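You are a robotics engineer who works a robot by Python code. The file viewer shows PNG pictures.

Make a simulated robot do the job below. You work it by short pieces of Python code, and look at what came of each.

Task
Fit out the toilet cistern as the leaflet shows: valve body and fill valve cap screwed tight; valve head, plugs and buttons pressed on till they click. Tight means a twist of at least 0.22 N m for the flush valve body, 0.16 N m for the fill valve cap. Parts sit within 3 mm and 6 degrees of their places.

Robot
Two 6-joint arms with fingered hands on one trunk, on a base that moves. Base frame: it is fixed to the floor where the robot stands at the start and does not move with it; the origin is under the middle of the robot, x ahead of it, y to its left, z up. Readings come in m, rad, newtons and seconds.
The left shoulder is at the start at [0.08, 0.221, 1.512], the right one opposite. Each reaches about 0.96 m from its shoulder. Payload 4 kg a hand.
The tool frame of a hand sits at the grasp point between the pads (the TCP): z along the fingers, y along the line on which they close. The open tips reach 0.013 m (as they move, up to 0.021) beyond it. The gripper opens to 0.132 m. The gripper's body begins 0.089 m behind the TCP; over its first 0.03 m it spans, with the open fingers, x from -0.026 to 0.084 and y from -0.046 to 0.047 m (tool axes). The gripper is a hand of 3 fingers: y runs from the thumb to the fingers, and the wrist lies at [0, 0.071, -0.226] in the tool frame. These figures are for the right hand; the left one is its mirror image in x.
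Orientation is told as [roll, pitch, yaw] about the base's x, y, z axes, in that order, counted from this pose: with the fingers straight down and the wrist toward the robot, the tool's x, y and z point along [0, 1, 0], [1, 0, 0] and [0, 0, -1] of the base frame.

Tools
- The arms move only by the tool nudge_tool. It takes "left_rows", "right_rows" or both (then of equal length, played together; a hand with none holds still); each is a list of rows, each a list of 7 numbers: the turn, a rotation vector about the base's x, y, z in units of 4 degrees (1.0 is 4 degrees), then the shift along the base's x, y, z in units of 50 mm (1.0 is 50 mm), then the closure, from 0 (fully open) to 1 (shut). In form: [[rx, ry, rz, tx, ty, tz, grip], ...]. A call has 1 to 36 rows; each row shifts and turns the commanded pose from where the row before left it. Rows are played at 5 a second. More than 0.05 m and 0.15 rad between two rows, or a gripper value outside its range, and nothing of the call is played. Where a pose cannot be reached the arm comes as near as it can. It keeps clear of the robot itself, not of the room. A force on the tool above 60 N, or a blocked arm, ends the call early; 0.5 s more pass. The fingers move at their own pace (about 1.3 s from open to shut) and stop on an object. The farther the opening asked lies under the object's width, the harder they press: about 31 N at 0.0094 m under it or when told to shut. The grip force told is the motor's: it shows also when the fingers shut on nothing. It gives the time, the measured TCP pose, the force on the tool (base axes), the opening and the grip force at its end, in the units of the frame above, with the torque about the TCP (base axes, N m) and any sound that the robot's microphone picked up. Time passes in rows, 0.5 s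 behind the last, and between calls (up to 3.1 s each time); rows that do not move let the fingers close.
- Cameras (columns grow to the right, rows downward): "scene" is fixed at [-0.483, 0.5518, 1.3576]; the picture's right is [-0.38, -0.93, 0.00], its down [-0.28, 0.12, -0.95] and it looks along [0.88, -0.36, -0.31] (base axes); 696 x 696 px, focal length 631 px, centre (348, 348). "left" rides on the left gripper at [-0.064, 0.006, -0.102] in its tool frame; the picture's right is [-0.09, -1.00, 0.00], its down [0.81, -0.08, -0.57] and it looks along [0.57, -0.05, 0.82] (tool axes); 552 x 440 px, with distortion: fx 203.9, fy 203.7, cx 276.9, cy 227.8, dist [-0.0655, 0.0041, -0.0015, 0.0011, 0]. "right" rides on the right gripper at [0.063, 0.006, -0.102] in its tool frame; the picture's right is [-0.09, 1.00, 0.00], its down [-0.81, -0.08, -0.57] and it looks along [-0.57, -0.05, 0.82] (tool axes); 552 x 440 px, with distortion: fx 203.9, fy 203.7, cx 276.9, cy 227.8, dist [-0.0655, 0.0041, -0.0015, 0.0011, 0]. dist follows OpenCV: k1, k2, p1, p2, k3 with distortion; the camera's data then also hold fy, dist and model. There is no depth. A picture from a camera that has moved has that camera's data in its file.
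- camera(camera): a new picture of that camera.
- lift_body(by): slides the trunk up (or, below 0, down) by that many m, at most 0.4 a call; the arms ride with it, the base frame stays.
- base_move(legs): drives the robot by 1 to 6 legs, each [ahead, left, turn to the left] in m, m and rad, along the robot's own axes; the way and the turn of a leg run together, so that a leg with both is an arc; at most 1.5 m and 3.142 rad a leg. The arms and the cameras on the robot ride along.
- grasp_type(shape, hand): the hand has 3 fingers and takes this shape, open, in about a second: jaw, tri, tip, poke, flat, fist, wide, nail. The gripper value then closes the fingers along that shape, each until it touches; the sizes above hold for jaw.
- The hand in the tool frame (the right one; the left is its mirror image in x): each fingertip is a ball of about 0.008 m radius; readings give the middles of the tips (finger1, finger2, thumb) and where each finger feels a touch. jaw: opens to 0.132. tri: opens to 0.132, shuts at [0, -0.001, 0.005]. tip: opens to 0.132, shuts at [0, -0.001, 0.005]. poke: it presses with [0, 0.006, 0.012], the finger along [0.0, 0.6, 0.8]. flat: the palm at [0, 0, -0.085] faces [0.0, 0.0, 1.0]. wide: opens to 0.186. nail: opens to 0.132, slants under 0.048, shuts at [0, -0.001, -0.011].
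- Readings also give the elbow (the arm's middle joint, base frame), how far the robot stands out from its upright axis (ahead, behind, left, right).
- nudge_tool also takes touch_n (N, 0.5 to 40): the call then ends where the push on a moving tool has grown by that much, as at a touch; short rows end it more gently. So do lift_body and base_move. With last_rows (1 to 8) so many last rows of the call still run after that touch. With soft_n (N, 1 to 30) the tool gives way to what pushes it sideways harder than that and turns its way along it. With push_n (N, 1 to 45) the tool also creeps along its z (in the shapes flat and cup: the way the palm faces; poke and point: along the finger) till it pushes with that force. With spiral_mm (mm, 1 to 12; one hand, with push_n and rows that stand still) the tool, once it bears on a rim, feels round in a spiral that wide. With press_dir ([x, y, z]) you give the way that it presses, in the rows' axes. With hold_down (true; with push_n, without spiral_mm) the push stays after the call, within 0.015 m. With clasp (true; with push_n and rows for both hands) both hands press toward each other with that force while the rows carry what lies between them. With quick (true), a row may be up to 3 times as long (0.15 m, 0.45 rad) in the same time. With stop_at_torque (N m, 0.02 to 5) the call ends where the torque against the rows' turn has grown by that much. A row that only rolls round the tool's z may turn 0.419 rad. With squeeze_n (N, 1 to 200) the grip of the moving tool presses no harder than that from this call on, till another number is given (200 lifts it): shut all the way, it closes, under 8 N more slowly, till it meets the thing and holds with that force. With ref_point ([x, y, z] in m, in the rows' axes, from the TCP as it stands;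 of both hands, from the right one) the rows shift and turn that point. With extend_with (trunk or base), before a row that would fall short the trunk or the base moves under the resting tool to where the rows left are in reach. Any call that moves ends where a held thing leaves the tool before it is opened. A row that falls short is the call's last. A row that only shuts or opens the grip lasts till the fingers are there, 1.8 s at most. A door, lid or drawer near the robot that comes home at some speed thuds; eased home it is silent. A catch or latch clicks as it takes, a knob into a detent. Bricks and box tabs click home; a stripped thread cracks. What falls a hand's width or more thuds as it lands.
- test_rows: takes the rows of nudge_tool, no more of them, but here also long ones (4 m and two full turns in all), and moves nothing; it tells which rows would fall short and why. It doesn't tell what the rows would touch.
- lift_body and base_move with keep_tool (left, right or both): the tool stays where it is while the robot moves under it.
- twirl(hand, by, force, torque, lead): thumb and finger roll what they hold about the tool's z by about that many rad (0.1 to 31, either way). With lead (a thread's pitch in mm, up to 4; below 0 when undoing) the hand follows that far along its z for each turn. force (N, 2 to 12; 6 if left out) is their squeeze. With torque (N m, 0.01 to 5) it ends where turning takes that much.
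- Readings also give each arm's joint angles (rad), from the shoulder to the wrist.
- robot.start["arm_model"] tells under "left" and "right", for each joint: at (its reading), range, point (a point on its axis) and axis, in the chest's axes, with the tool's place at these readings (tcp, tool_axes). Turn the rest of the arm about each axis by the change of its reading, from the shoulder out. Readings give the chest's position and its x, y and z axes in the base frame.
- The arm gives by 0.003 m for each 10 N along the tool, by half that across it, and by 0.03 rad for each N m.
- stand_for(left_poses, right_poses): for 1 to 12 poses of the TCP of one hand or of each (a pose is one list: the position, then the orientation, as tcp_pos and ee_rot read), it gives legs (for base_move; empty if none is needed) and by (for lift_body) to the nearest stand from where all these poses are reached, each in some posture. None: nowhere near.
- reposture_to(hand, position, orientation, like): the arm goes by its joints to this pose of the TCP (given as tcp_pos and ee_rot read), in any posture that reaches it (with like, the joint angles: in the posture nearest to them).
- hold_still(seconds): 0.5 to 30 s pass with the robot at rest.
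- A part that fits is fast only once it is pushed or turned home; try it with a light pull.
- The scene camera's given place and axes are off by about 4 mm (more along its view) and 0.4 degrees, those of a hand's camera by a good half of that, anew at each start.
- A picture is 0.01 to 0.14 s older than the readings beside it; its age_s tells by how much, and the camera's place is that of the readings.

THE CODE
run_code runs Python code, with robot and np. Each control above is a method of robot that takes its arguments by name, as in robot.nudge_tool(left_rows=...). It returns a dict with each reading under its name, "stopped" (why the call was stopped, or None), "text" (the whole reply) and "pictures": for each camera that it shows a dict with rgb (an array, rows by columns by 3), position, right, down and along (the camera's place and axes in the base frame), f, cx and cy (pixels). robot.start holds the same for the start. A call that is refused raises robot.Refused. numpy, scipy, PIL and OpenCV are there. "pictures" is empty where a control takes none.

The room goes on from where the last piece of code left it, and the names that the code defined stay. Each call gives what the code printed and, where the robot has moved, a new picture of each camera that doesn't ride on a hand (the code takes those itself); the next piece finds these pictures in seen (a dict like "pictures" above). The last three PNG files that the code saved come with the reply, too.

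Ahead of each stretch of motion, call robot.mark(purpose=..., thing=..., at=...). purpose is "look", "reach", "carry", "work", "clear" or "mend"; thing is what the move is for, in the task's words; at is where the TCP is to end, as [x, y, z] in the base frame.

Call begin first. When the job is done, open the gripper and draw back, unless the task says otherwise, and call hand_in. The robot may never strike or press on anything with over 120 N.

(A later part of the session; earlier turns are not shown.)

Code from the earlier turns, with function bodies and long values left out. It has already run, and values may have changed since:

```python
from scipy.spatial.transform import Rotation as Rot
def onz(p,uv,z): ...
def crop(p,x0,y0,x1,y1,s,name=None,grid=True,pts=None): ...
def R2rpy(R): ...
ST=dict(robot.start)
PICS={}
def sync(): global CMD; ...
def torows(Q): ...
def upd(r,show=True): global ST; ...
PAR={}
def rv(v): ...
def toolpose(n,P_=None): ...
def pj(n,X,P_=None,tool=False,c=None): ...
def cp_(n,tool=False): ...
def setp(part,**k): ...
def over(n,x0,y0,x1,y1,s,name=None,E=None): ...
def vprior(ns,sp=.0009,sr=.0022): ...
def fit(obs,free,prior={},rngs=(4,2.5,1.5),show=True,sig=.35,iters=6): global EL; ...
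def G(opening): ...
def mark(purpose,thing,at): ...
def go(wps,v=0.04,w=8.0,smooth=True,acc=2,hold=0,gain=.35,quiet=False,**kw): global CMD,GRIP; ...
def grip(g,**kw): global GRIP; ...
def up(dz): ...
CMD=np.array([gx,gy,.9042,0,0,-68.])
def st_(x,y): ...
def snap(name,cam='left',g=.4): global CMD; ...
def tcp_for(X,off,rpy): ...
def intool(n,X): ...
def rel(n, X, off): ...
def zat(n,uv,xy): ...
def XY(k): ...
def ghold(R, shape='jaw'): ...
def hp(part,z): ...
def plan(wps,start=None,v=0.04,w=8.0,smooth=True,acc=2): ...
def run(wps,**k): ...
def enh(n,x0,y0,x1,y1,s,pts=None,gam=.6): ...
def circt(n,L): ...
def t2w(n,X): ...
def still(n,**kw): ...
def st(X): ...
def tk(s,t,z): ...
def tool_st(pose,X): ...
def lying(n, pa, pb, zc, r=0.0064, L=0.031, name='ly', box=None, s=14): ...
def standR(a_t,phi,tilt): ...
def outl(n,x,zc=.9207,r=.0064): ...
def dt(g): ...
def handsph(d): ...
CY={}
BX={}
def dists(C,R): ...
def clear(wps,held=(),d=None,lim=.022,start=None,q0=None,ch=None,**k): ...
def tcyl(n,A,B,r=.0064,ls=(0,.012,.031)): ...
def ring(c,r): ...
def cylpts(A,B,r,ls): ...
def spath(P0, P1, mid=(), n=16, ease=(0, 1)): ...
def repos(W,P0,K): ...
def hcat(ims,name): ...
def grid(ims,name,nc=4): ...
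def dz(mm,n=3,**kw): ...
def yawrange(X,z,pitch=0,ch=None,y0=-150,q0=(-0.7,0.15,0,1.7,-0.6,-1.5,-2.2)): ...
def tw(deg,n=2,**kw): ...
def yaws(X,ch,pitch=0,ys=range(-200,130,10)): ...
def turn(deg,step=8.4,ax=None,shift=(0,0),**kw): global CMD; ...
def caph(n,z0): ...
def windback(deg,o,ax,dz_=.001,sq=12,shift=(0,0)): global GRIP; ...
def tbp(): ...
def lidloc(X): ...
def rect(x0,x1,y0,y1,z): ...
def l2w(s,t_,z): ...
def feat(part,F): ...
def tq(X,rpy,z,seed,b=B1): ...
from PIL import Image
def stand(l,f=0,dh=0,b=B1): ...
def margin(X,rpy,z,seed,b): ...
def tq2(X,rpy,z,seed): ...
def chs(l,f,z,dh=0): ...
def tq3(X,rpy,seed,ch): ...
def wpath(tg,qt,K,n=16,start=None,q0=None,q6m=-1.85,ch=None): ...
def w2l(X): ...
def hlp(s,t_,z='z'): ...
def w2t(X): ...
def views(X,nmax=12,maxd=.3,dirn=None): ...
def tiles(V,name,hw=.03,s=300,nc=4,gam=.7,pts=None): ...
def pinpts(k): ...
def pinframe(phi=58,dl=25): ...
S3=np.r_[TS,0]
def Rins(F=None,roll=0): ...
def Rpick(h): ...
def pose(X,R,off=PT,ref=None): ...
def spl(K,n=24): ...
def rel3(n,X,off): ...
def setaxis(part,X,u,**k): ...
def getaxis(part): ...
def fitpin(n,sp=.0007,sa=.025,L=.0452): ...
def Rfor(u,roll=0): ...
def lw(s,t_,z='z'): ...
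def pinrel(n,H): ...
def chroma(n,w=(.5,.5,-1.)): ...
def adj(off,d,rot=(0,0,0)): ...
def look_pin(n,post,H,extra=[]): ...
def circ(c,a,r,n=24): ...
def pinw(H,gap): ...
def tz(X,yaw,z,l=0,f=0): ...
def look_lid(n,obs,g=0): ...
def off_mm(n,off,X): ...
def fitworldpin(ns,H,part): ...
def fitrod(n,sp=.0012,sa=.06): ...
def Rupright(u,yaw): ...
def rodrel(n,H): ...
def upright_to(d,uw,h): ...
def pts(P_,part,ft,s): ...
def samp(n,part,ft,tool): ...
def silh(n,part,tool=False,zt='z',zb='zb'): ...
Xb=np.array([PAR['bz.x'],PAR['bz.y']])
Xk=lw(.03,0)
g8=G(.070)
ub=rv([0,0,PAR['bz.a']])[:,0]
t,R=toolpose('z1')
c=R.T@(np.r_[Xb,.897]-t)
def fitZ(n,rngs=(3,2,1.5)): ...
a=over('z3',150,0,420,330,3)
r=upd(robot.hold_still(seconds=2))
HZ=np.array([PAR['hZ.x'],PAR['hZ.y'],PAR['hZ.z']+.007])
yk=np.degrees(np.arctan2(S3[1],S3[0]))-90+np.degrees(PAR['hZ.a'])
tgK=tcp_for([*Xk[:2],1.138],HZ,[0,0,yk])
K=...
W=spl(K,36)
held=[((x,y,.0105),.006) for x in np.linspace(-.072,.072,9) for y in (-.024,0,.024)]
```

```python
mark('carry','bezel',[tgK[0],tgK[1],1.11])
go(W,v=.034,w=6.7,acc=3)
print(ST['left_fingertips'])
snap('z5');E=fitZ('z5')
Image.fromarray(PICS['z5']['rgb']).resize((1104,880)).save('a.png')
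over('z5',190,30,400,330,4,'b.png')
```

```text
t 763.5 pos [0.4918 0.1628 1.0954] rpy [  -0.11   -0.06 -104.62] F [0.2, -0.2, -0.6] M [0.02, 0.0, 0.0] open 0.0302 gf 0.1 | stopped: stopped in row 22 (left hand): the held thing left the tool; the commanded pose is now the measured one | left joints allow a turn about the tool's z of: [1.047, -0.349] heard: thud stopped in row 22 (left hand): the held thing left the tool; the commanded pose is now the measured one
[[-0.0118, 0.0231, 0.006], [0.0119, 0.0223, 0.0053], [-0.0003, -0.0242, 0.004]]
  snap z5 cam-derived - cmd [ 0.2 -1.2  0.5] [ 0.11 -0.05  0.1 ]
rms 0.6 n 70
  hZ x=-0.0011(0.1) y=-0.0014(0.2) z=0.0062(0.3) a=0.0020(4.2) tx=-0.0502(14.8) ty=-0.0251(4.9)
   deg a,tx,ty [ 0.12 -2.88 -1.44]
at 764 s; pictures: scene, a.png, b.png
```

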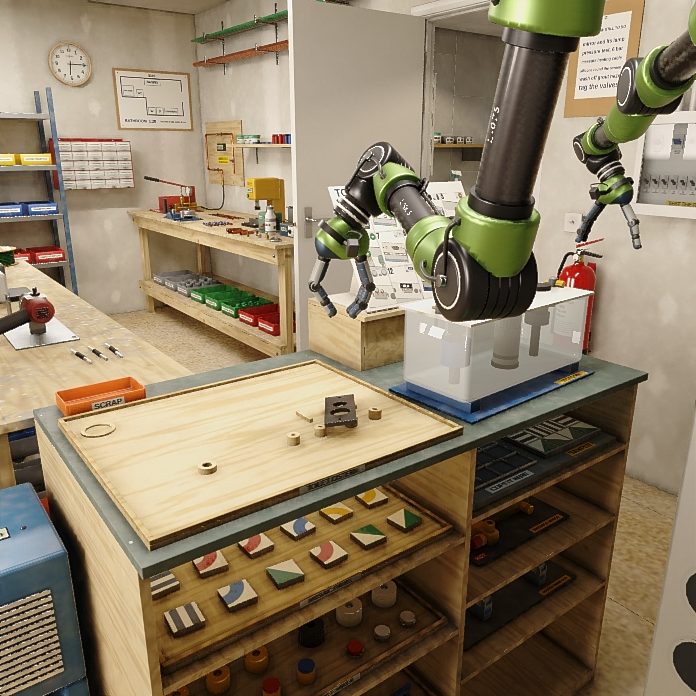

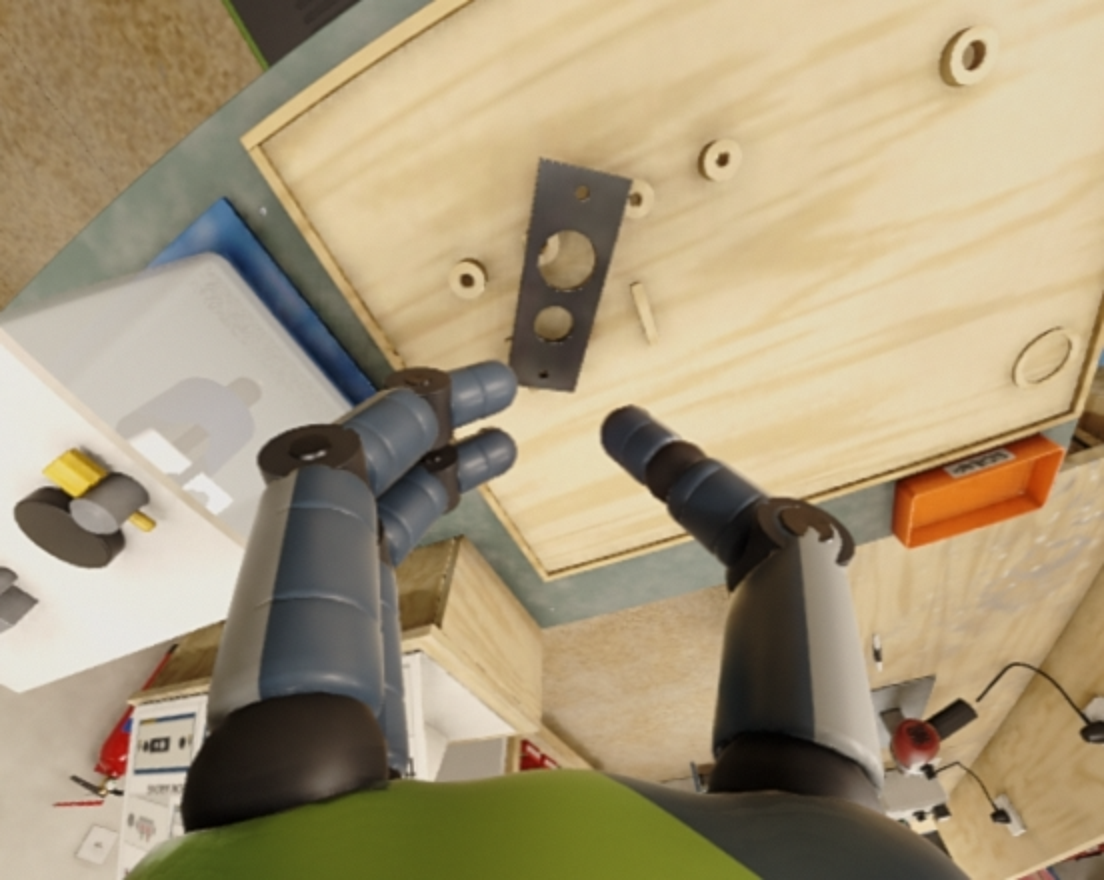

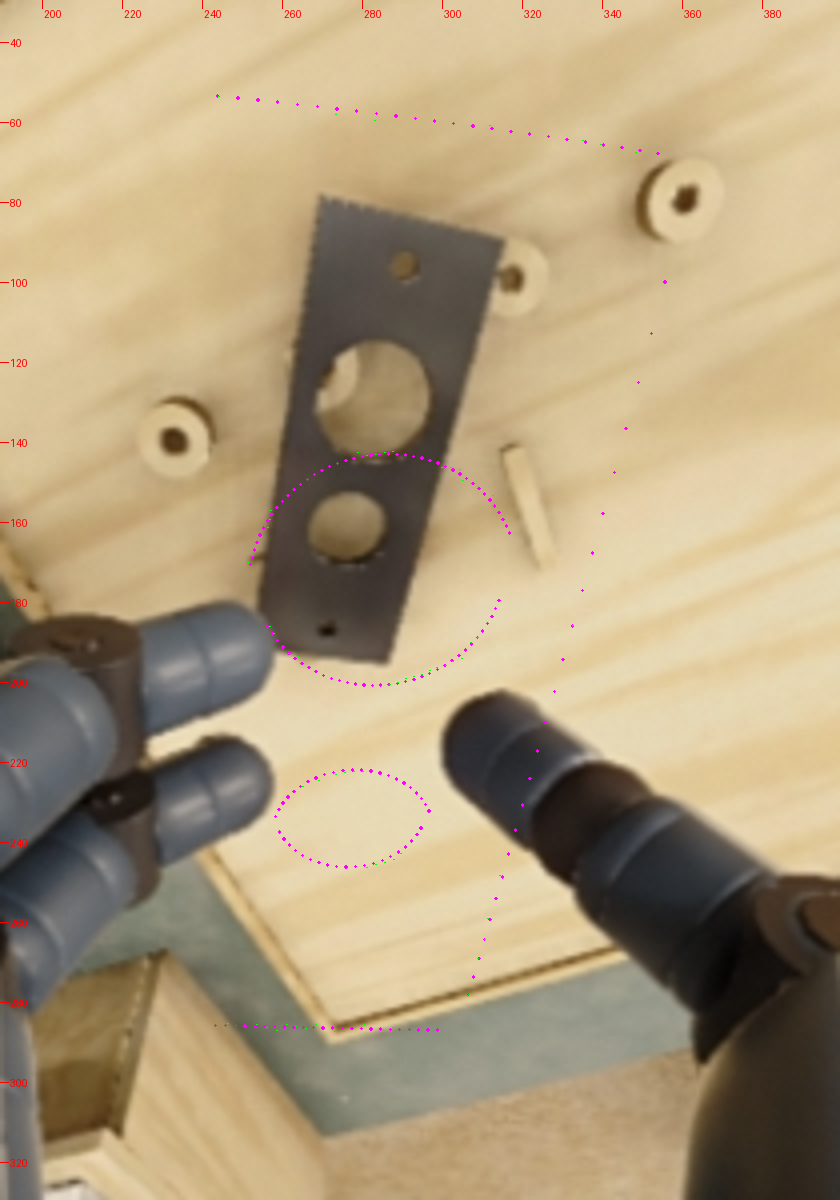

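```python
snap('z6',g=0);snap('z6s','scene')
print(ST['left_fingertips'])
cs=[(269.5,78),(315.5,89.5),(286.5,195),(253,190.5)]
from scipy.optimize import least_squares
loc=np.array([[-.0748,.0279,0],[-.0748,-.0279,0],[.0748,-.0279,0],[.0748,.0279,0]])
def f(x):
    R=rv([x[4],x[5],0])@rv([0,0,x[3]])
    return (pj('z6',x[:3]+loc[:3]*[1,-1,1]@R.T)-np.array(cs[:3])).ravel().tolist()+[x[4]*3,x[5]*3]
s=least_squares(f,[.48,.16,.91,np.radians(-15),0,0]);print(s.x,s.fun.round(1))
x=s.x;setp('b2',x=x[0],y=x[1],z=x[2],zp=x[2],a=x[3],tx=x[4],ty=x[5],hl=.0748,hw=.0279,sL=-.022,sS=.0218,rL=.0186,rS=.0136,h=.007)
E,res=fit([('z6','b2',silh('z6','b2',False,'z','z-h'))],['b2.'+k for k in 'x y z a tx ty'.split()],{},rngs=(2.5,1.5,1.2))
print(np.degrees([PAR['b2.a'],PAR['b2.tx'],PAR['b2.ty']]))
P_=feat('b2',rect('-hl','hl','-hw','hw','z'))
hcat([over('z6',215,60,345,210,6),crop(PICS['z6s'],300,380,390,450,10,pts=pj('z6s',P_))],'a.png')
```

```text
snap z6 cam-derived - cmd [ 0.1 -1.1  0.1] [ 0.17 -0.03  0.11]
[[-0.0118, 0.0231, 0.006], [0.0119, 0.0223, 0.0053], [-0.0003, -0.0242, 0.004]]
[ 0.4954  0.1635  0.9039 -0.3659  0.0325  0.0805] [ 0.   0.  -0.  -0.  -0.   0.   0.1  0.2]
rms 0.23 n 134
  b2 x=0.4947(0.3) y=0.1631(0.2) z=0.9122(1.1) a=-0.3592(3.8) tx=-0.0783(21.0) ty=0.1310(14.6)
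[-20.5824  -4.4864   7.5038]
at 764 s; pictures: a.png
```

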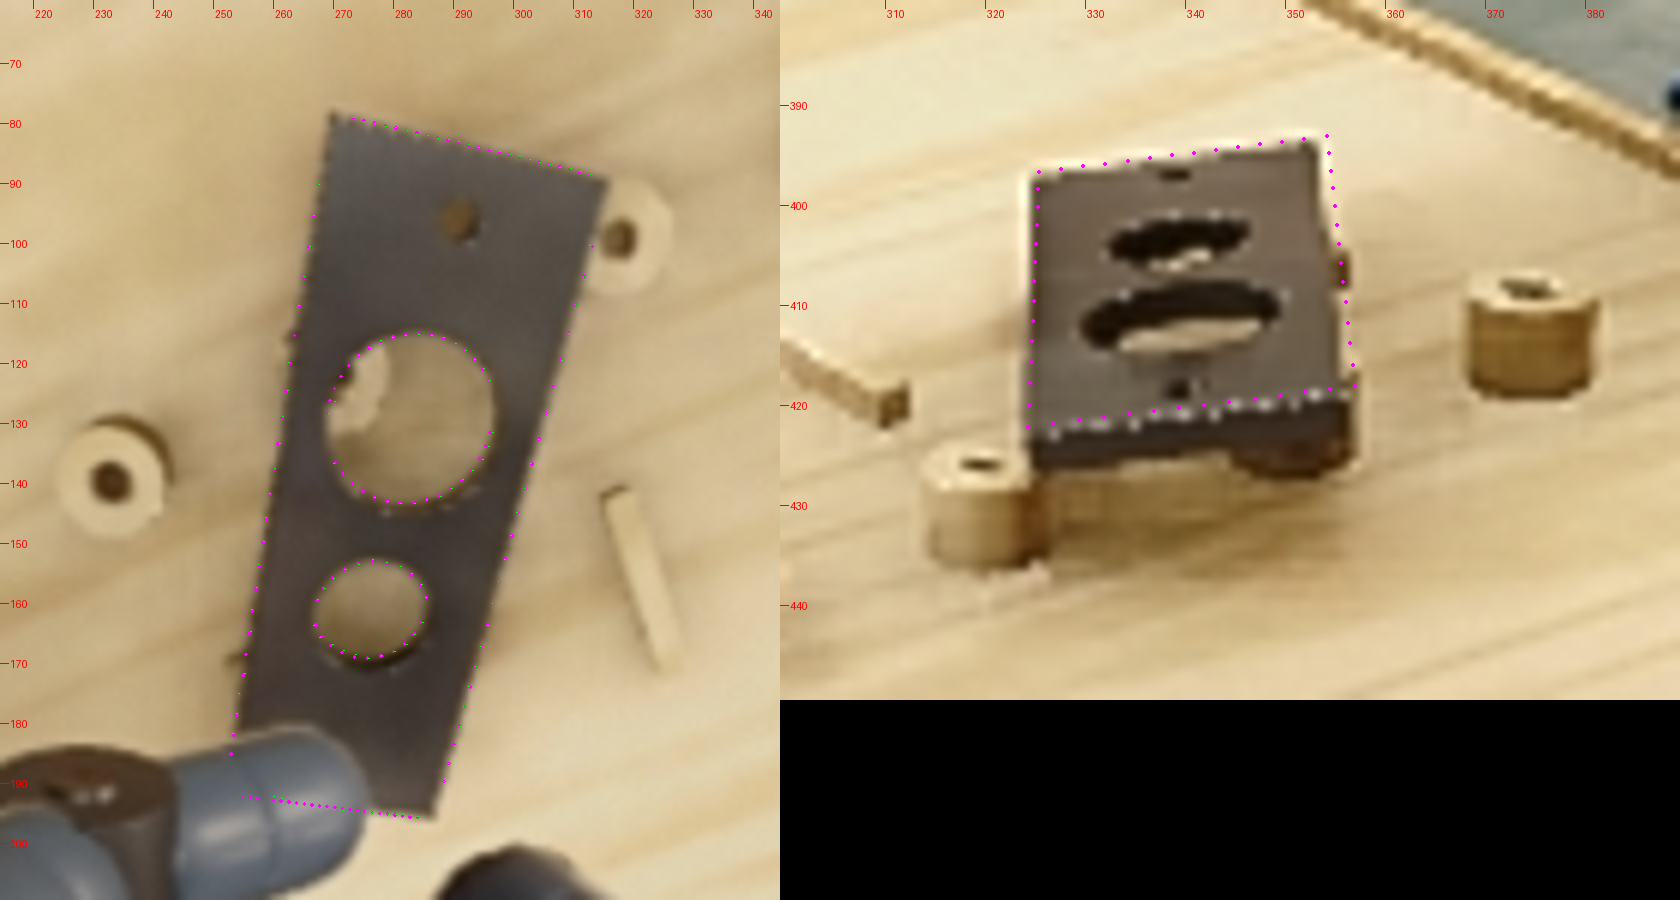

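```python
E,res=fit([(n,'b2',silh(n,'b2',False,'z','z-h')[:(8 if n=='z6' else 4)]) for n in ['z6','z5','z6s']],['b2.'+k for k in 'x y z a tx ty'.split()],{**vprior(['z6s'],.001,.0005),**vprior(['z6','z5'],.0007,.002)},rngs=(2.5,1.5,1.2))
def frameZ(part):
    R=rv([PAR[part+'.tx'],PAR[part+'.ty'],0])@rv([0,0,PAR[part+'.a']]);c=pts(PAR,part,('s',(0,0,'z'),(0,0,'z')),np.array([0.]))[0];return c,R
c,Rb=frameZ('b2');print(c,Rb.round(3),np.degrees(R2rpy(np.c_[Rb[:,0],-Rb[:,1],-Rb[:,2]])))
print('bottom corners',feat('b2',rect('-hl','hl','-hw','hw','z-h'))[::14].round(4))
for k in ['redH','grodH','pin2H']: print(k,(Rb.T@(np.r_[CY[k][:2],CY[k][4]]-c)).round(4))
hcat([over('z6',215,60,345,210,6),over('z6s',300,380,390,450,10)],'a.png')
Image.fromarray(PICS['r1']['rgb']).resize((1104,880)).save('b.png')
for uv in [(317,142),(326,171)]: X=onz(cp_('z6'),uv,.896);print('bar',X.round(4),(Rb.T@(X-c)).round(4))
```

```text
rms 0.22 n 318
  b2 x=0.4951(0.5) y=0.1642(0.3) z=0.9108(0.3) a=-0.3590(2.7) tx=-0.0793(10.1) ty=0.1233(4.6)
  v.z6s 0=0.0000(1.0) 1=0.0000(1.0) 2=0.0000(1.0) 3=0.0000(0.5) 4=0.0000(0.5) 5=0.0000(0.5)
  v.z6 0=0.0001(0.5) 1=0.0008(0.4) 2=-0.0003(0.5) 3=0.0012(1.8) 4=-0.0001(1.8) 5=0.0001(1.9)
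  v.z5 0=0.0002(0.5) 1=0.0006(0.4) 2=-0.0002(0.5) 3=0.0010(1.8) 4=-0.0002(1.8) 5=-0.0001(1.9)
[0.496  0.1648 0.9108] [[ 0.931  0.344  0.123]
 [-0.355  0.932  0.079]
 [-0.087 -0.117  0.989]] [  -5.0389   -6.7267 -110.2705]
bottom corners [[0.4159 0.1648 0.9136]
 [0.5552 0.1117 0.9006]
 [0.5744 0.1637 0.8941]
 [0.4351 0.2168 0.9071]]
redH [-0.028  -0.0174 -0.0081]
grodH [ 0.0036 -0.062  -0.0106]
pin2H [-0.0656  0.0356 -0.0072]
bar [0.5006 0.2175 0.896 ] [-0.0132  0.0524 -0.0099]
bar [0.5452 0.2288 0.896 ] [ 0.0243  0.0783 -0.0035]
at 764 s; pictures: a.png, b.png
```

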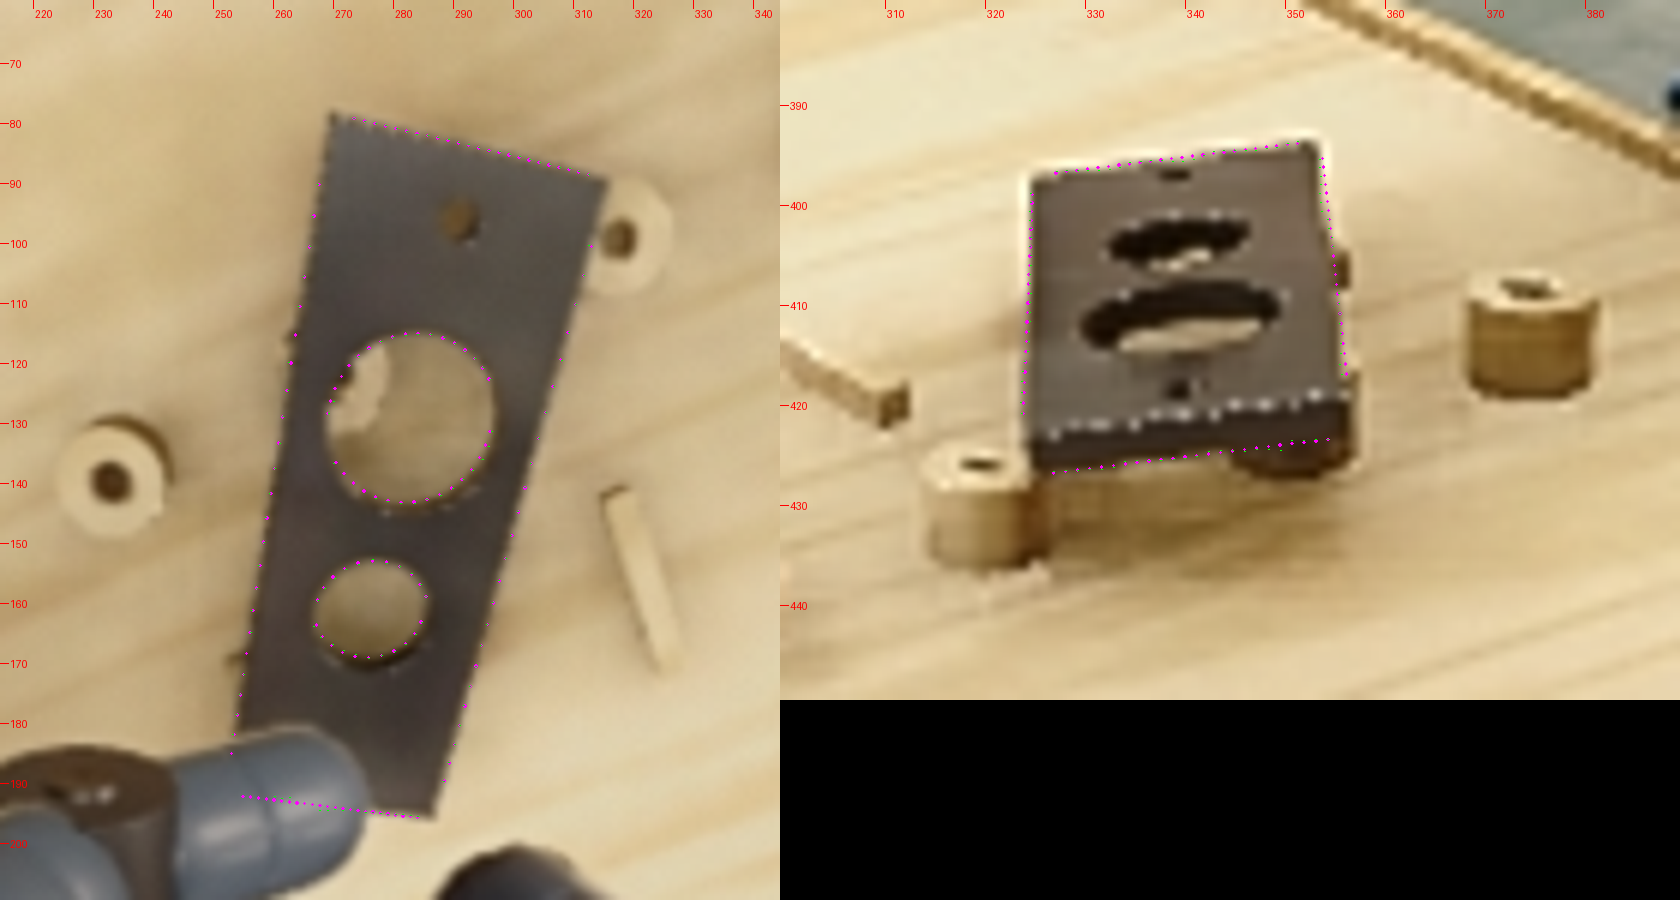

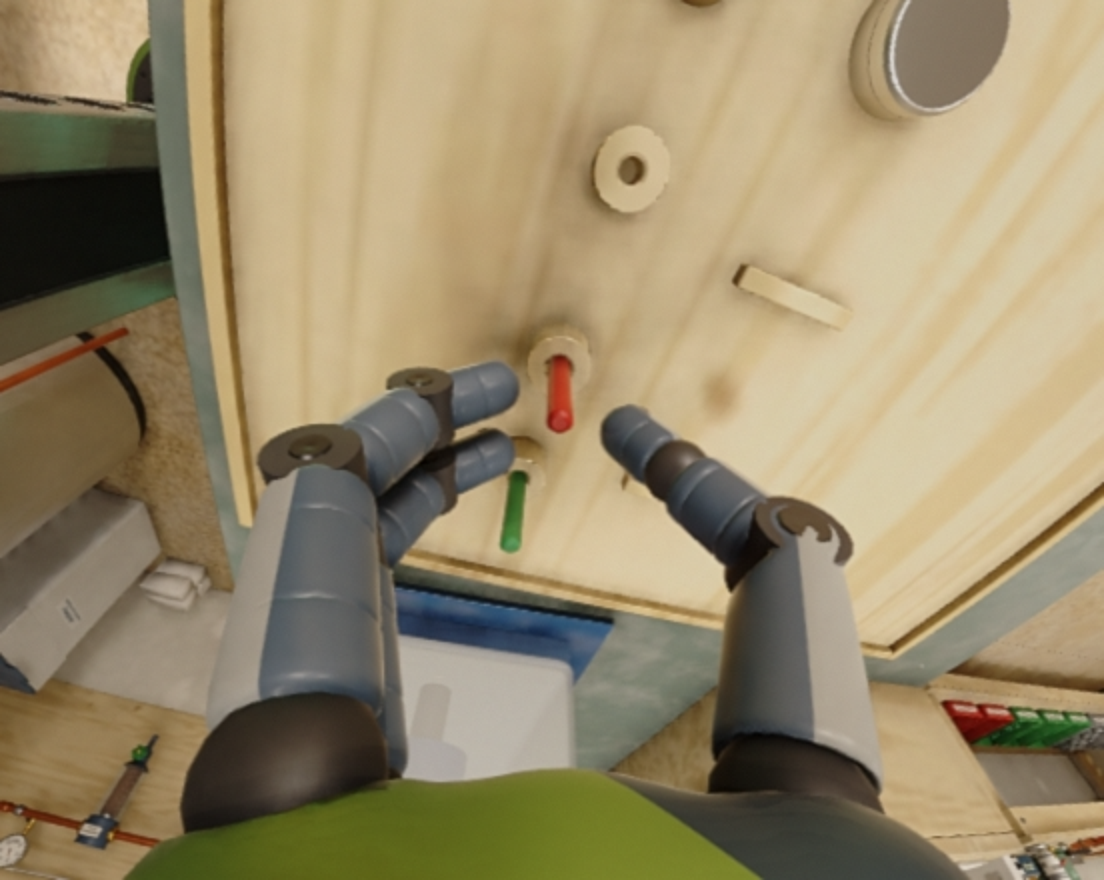

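```python
g9=G(.064)
Rt=np.c_[Rb[:,0],-Rb[:,1],-Rb[:,2]]
OZ=np.array([-.0012,-.0008,.0005])   # where the middle of the plate's top face is to sit in the tool frame
ph=pose(c+.032*Rb[:,2],Rt,OZ,ref=CMD[5]);pg=pose(c,Rt,OZ,ref=CMD[5])
print(ph.round(4),pg.round(4))
CY['bar1a']=[.5006,.2175,.004,.89,.896];CY['bar1b']=[.512,.2204,.004,.89,.896]
W=spl([np.r_[CMD,1],np.r_[(CMD+ph)/2+[.003,.002,0,0,0,0],g9],np.r_[ph,g9]],10)
clear(W+[list(pg)+[g9]],d=.041,lim=.02)
mark('mend','bezel',pg)
run(W,v=.03,w=6)
print(ST['left_fingertips'])
snap('z7')
E,res=fit([(n,'b2',silh(n,'b2',False,'z','z-h')[:(8 if n!='z6s' else 4)]) for n in ['z7','z6','z6s']],['b2.'+k for k in 'x y z a tx ty'.split()],{**vprior(['z6s'],.001,.0005),**vprior(['z6'],.001,.002),**vprior(['z7'],.0005,.002)},rngs=(3,2,1.5,1.2))
over('z7',150,0,420,330,3,'a.png')
c,Rb=frameZ('b2');t,R=toolpose('z7');print('in tool',(R.T@(c-t)*1e3).round(1),np.degrees(Rot.from_matrix(R.T@np.c_[Rb[:,0],-Rb[:,1],-Rb[:,2]]).as_rotvec()).round(2))
```

```text
[   0.5008    0.1662    0.9429   -5.0389   -6.7267 -110.2705] [   0.4969    0.1637    0.9113   -5.0389   -6.7267 -110.2705]
  clear: {'grodH': (3, 1.0), 'tray': (3, 1.0), 'bar1a': (7, 1.0), 'bar1b': (8, 1.0), 'redH': (10, 1.0), 'table': (13, 1.0)} ik err 0.0 q4min 1.25 q6 -1.79 q7 -2.0 -1.85 rows 7
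t 766.5 pos [0.4997 0.1653 0.9434] rpy [  -5.1    -6.76 -110.24] F [0.0, -0.5, 0.8] M [0.02, -0.01, -0.04] open 0.0642 gf 0.0 | stopped: None | left joints allow a turn about the tool's z of: [0.873, -1.047]
   err mm [-1.1 -0.9  0.5] deg [-0.01  0.07  0.03] q [-0.276, 0.197, 0.0, 1.377, -0.574, -1.449, -1.915] chest z 1.5744
[[-0.0121, 0.0407, 0.0043], [0.0121, 0.0407, 0.0052], [-0.0004, -0.0412, 0.0051]]
  snap z7 cam-derived - cmd [-0.9 -0.3 -0.2] [-0.02  0.06 -0.04]
rms 0.26 n 418
  b2 x=0.4952(0.4) y=0.1645(0.2) z=0.9107(0.3) a=-0.3568(2.2) tx=-0.0805(7.3) ty=0.1239(3.5)
  v.z6s 0=0.0000(1.0) 1=0.0000(1.0) 2=0.0000(1.0) 3=0.0000(0.5) 4=0.0000(0.5) 5=0.0000(0.5)
  v.z6 0=0.0002(0.5) 1=0.0011(0.4) 2=-0.0006(0.6) 3=0.0009(1.9) 4=-0.0001(1.9) 5=0.0005(1.8)
  v.z7 0=0.0001(0.4) 1=-0.0004(0.3) 2=0.0005(0.3) 3=-0.0002(1.9) 4=0.0002(1.8) 5=-0.0006(1.8)
in tool [-1.  -1.8 33. ] [-0.03  0.05 -0.16]
at 766 s; pictures: scene, a.png
```

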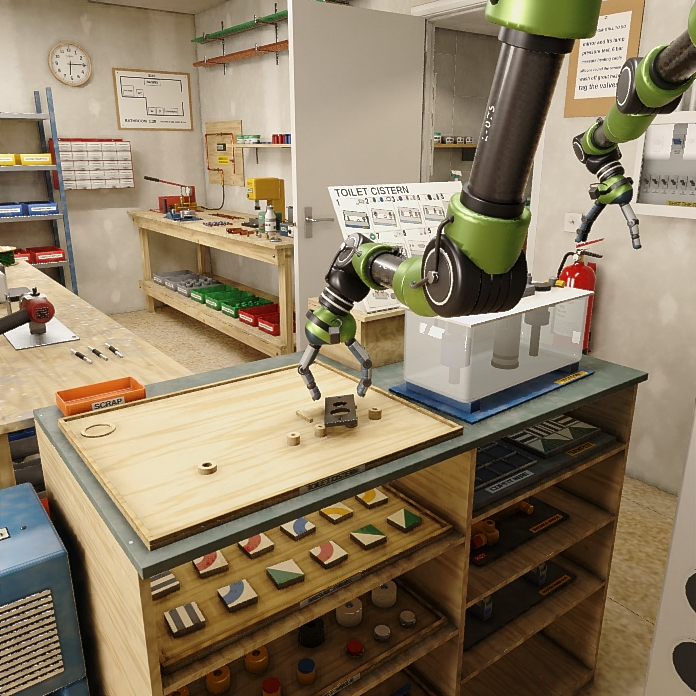

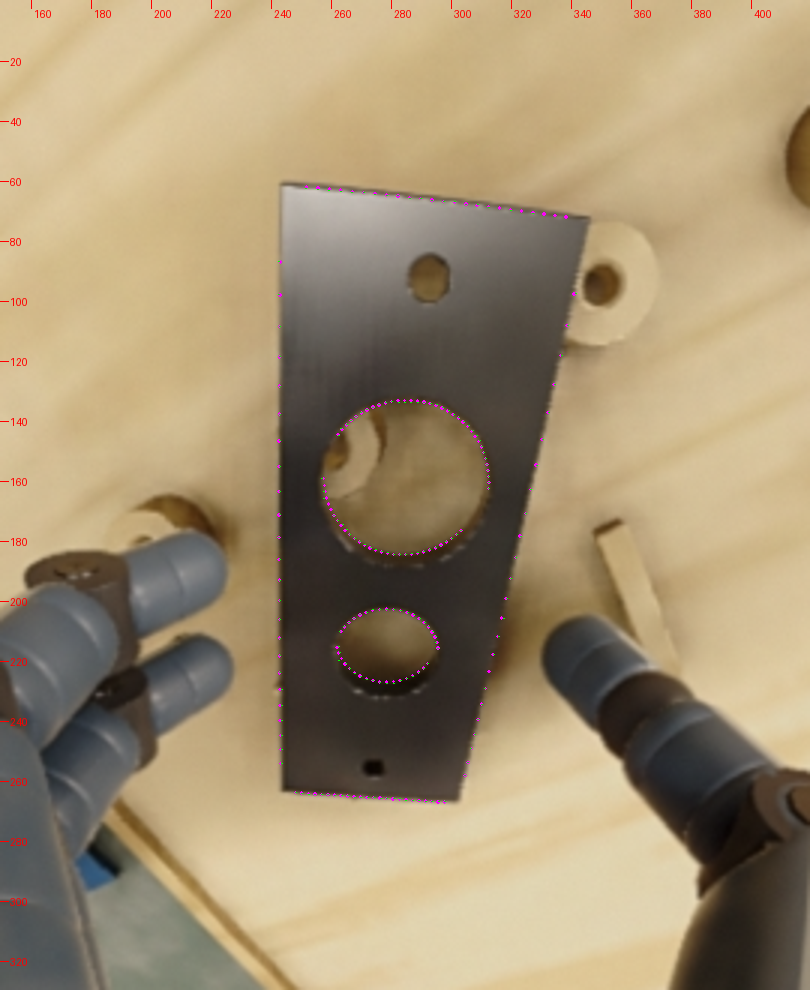

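```python
t_=rel3('z7',c,OZ);tm=list(np.array(t_)+.014*Rb[:,2])
mark('mend','bezel',t_)
go([tm,t_],v=.008,gain=0,touch_n=3)
print(ST['left_fingertips'])
snap('z8',g=0)
setp('hZ',x=OZ[0],y=OZ[1],z=OZ[2],zp=OZ[2],a=0,tx=0,ty=0)
E=fitZ('z8');over('z8',150,0,420,330,3,'a.png')
```

```text
t 768.5 pos [0.497  0.1647 0.9111] rpy [  -4.98   -6.76 -110.35] F [-0.2, 0.2, -0.2] M [0.01, 0.0, 0.01] open 0.0642 gf 0.1 | stopped: None | left joints allow a turn about the tool's z of: [0.873, -5.061]
   err mm [-0.   0.3  0.5] deg [-0.05 -0.04 -0.07] q [-0.279, 0.202, 0.0, 1.274, -0.585, -1.368, -1.859] chest z 1.5744
[[-0.0121, 0.0407, 0.0043], [0.0121, 0.0407, 0.0052], [-0.0004, -0.0412, 0.0051]]
  snap z8 cam-derived - cmd [ 0.7  0.3 -0.5] [ 0.08 -0.01 -0.19]
rms 0.32 n 214
  hZ x=-0.0010(0.0) y=-0.0003(0.1) z=0.0006(0.1) a=-0.0041(1.7) tx=0.0005(6.5) ty=0.0076(2.2)
   deg a,tx,ty [-0.23  0.03  0.44]
at 769 s; pictures: scene, a.png
```

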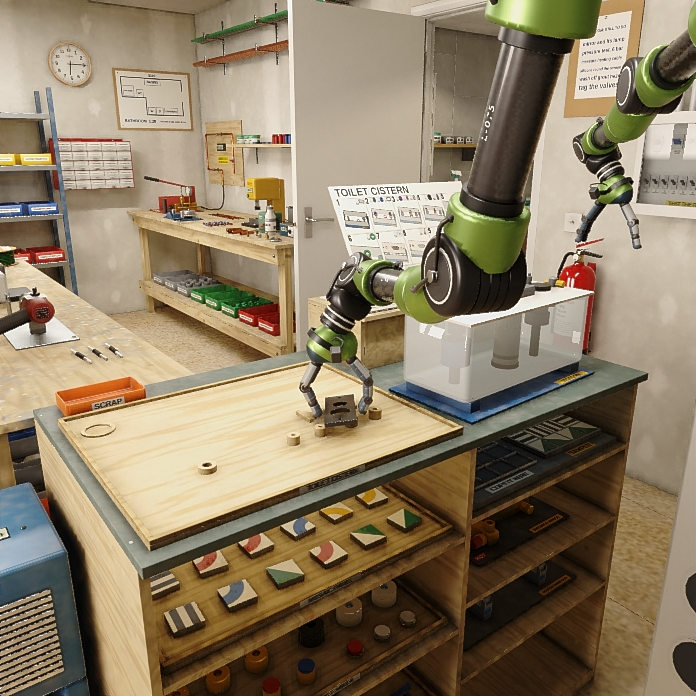

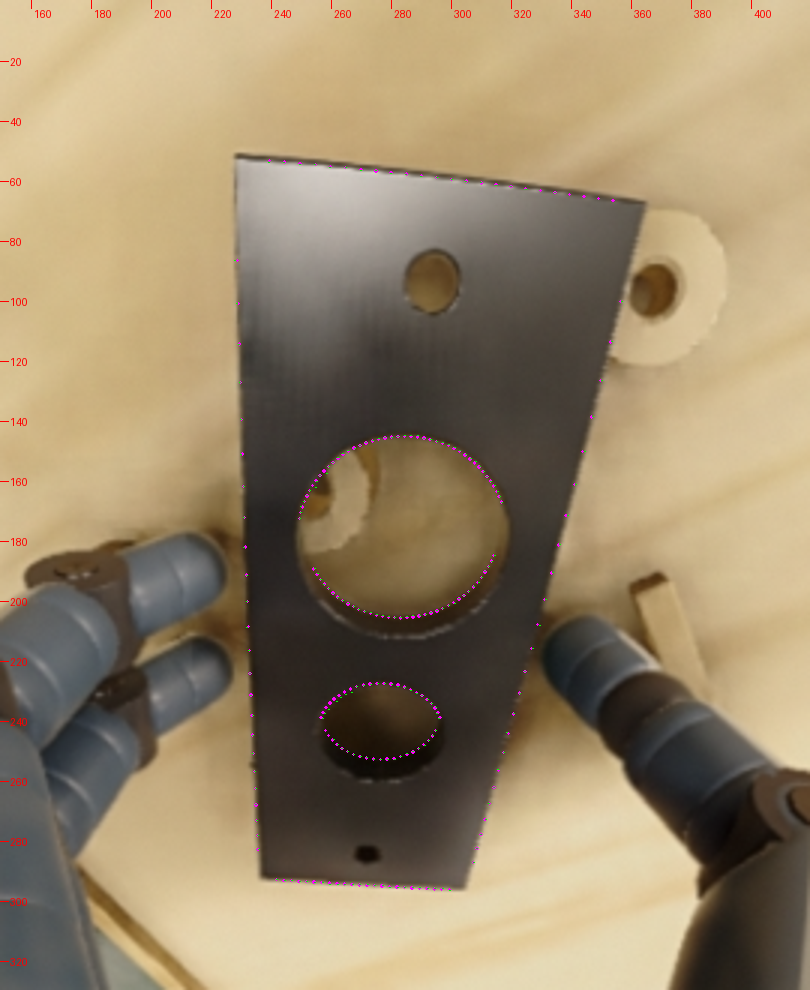

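```python
grip(1,squeeze_n=12)
snap('z9',g=0);E=fitZ('z9');over('z9',150,0,420,330,3,'a.png')
```

```text
t 769.7 pos [0.4966 0.1647 0.9106] rpy [  -5.1    -6.76 -110.35] F [-0.9, -0.3, 0.0] M [-0.01, -0.01, 0.0] open 0.0516 gf 12.3 | stopped: None | left joints allow a turn about the tool's z of: [0.873, -5.061]
   touch [[-0.0121, 0.0271, 0.0051], [0.0114, 0.0287, 0.0048], [0.0002, -0.0281, 0.0034]]
   tips [[-0.0119, 0.0338, 0.0045], [0.0122, 0.0336, 0.0058], [0.0001, -0.0338, 0.004]]
  snap z9 cam-derived - cmd [-0.   1.7  0.1] [ 0.11  0.11 -0.08]
rms 0.32 n 210
  hZ x=-0.0006(0.0) y=0.0002(0.1) z=-0.0006(0.1) a=-0.0053(1.7) tx=0.0100(6.5) ty=0.0028(2.2)
   deg a,tx,ty [-0.3   0.57  0.16]
at 770 s; pictures: scene, a.png
```

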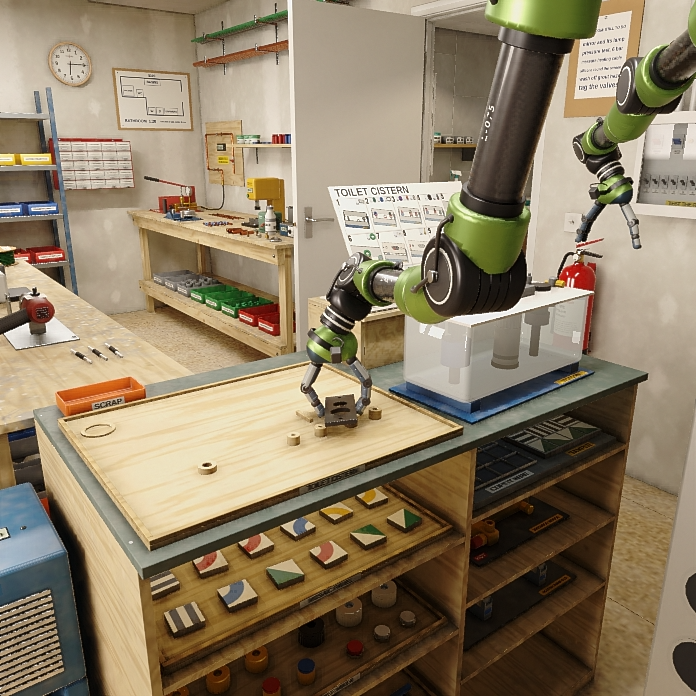

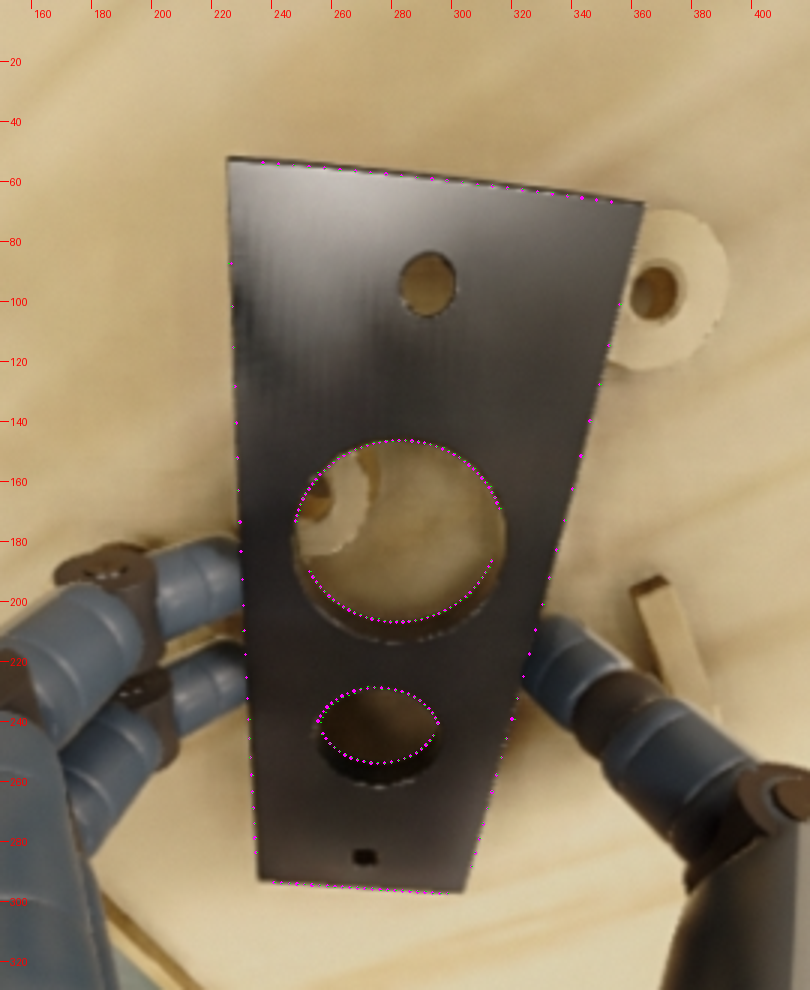

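```python
mark('carry','bezel',[*Xk[:2],1.10])
K=[CMD,np.r_[CMD[:3]+.02*Rb[:,2],CMD[3:]],[.50,.165,.975,0,0,-116]]
W=spl(K,10)
held=[((x,y,.003),.006) for x in np.linspace(-.072,.072,9) for y in (-.024,0,.024)]
clear(W,held=held,d=.034,lim=.05)
go(W,v=.012,w=3,acc=3)
print(ST['left_fingertips'])
snap('z10');E=fitZ('z10');over('z10',150,0,420,330,3,'a.png')
```

```text
clear: {'redH': (-1, 0.0), 'pin2H': (0, 0.0), 'tray': (2, 0.0), 'grodH': (10, 0.0), 'bar1a': (11, 0.0), 'table': (12, 0.0), 'bar1b': (13, 0.0), 'pin1H': (45, 0.0)} ik err 0.0 q4min 1.25 q6 -1.42 q7 -1.95 -1.85 rows 4
t 772.1 pos [0.5    0.1663 0.9752] rpy [   0.11    0.06 -116.2 ] F [0.3, -0.3, -0.2] M [-0.02, 0.01, 0.02] open 0.0519 gf 12.4 | stopped: None | left joints allow a turn about the tool's z of: [0.873, -1.047]
   touch [[-0.0125, 0.0278, 0.0046], [0.0109, 0.0281, 0.0053], [0.0006, -0.0276, 0.0036]]
   err mm [0.  1.3 0.2] deg [ 0.   -0.13 -0.2 ] q [-0.314, 0.096, 0.0, 1.578, -0.644, -1.391, -1.948] chest z 1.5744
[[-0.0119, 0.0338, 0.0045], [0.0122, 0.0336, 0.0058], [0.0001, -0.0338, 0.004]]
  snap z10 cam-derived - cmd [-0.2  1.8 -1. ] [ 0.13 -0.18 -0.2 ]
rms 0.22 n 212
  hZ x=-0.0010(0.0) y=0.0004(0.1) z=-0.0014(0.1) a=-0.0061(1.6) tx=0.0114(6.0) ty=-0.0036(2.0)
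   deg a,tx,ty [-0.35  0.65 -0.21]
at 772 s; pictures: scene, a.png
```

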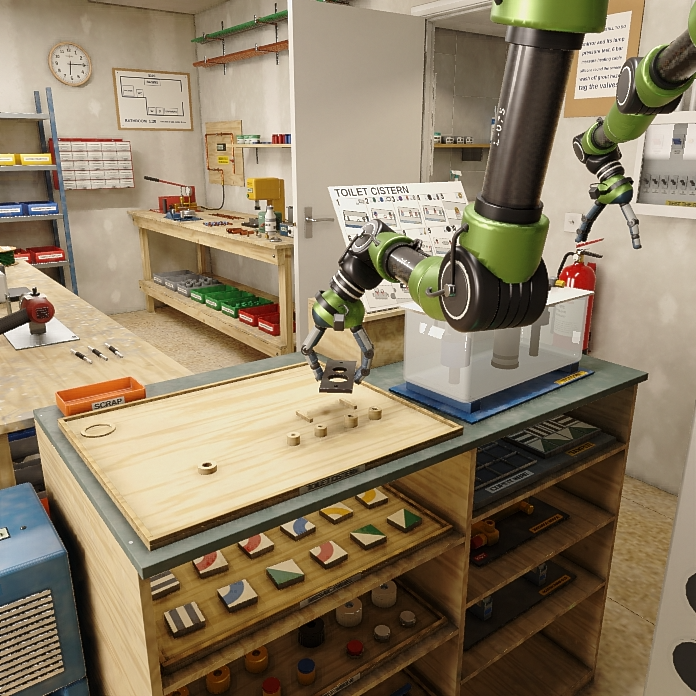

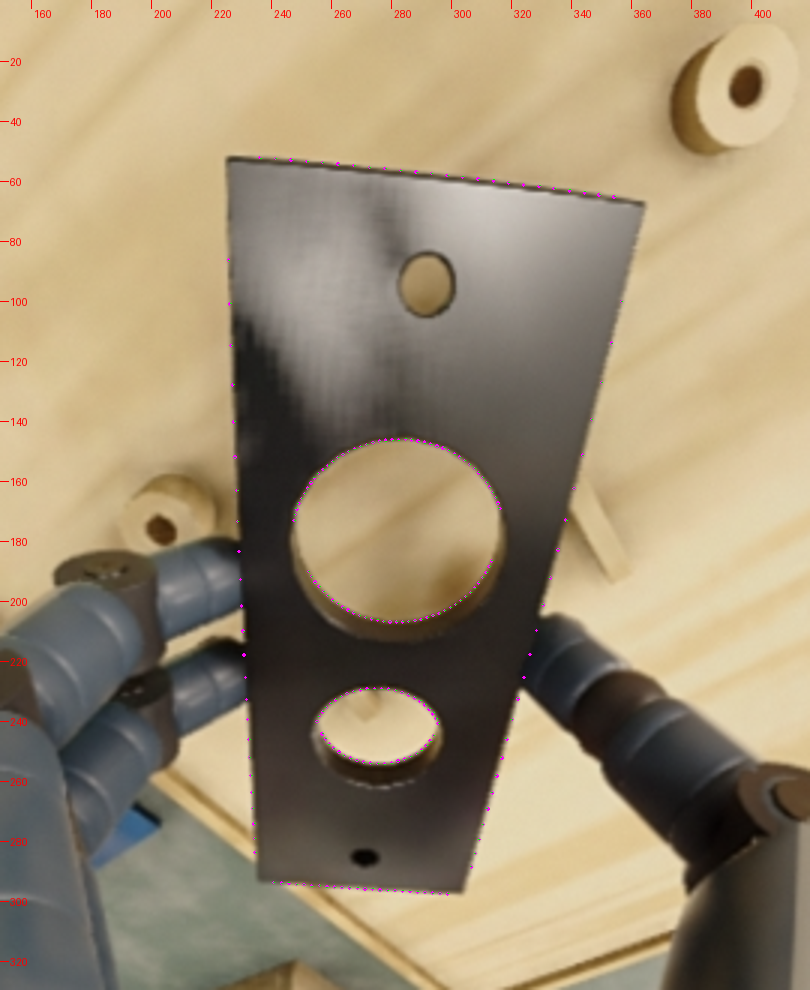

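```python
HZ=np.array([-.0009,.0003,.006])
yk=np.degrees(np.arctan2(S3[1],S3[0]))-90+np.degrees(PAR['hZ.a']);print(yk)
tgK=tcp_for([*Xk[:2],1.134],HZ,[0,0,yk])
K=[CMD,[.503,.15,1.05,0,0,-124],[.515,.075,1.125,0,0,-138],[.54,-.07,1.155,0,0,-153],[.562,-.19,1.152,0,0,-160.5],tgK]
W=spl(K,36)
clear(W,held=held,d=.034,lim=.06,v=.02,w=3.5)
n=len(plan(W,v=.02,w=3.5,acc=4))-1;print(n);assert n<=36
print(robot.test_rows(left_rows=torows(plan(W,v=.02,w=3.5,acc=4)))['text'])
mark('carry','bezel',[tgK[0],tgK[1],1.102])
r=go(W,v=.02,w=3.5,acc=4)
print(ST['left_fingertips'])
snap('z11');E=fitZ('z11')
Image.fromarray(PICS['z11']['rgb']).resize((1104,880)).save('a.png')
over('z11',190,30,400,330,4,'b.png')
```

```text
-162.42125947773266
  clear: {'btnLI': (17, 1.0), 'btnSI': (17, 1.0), 'pegR': (28, 1.0), 'pegL': (28, 1.0), 'block': (42, 1.0), 'postL': (47, 0.49), 'tank': (50, 0.34), 'pinL': (53, 0.5), 'redH': (55, 0.0), 'plugR': (55, 1.0), 'grodH': (57, 0.0)} ik err 0.0 q4min 1.19 q6 -1.65 q7 -2.38 -1.95 rows 28
31
every row is in reach
left fingertips at the last pose, as now bent (base frame): [[0.538, -0.245, 1.135], [0.545, -0.268, 1.135], [0.606, -0.236, 1.136]]
t 778.7 pos [ 0.5736 -0.2461  1.1398] rpy [   0.06   -0.06 -162.09] F [-0.1, 0.4, -0.7] M [-0.06, -0.03, 0.05] open 0.052 gf 12.0 | stopped: None | left joints allow a turn about the tool's z of: [0.698, -1.396]
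   touch [[-0.0127, 0.0279, 0.005], [0.0113, 0.0273, 0.0053], [0.0001, -0.0279, 0.004]]
   err mm [ 0.2  0.2 -0.2] deg [-0.07  0.04  0.33] q [-0.974, 0.663, 0.0, 1.211, -0.585, -1.477, -2.183] chest z 1.5728
[[-0.0119, 0.0338, 0.0045], [0.0122, 0.0335, 0.004], [0.0001, -0.0338, 0.004]]
  snap z11 cam-derived - cmd [-1.  -0.7 -0.5] [0.02 0.01 0.22]
rms 0.29 n 195
  hZ x=-0.0010(0.0) y=-0.0002(0.1) z=-0.0013(0.1) a=-0.0070(1.6) tx=-0.0003(6.3) ty=0.0185(2.1)
   deg a,tx,ty [-0.4  -0.02  1.06]
at 779 s; pictures: scene, a.png, b.png
```

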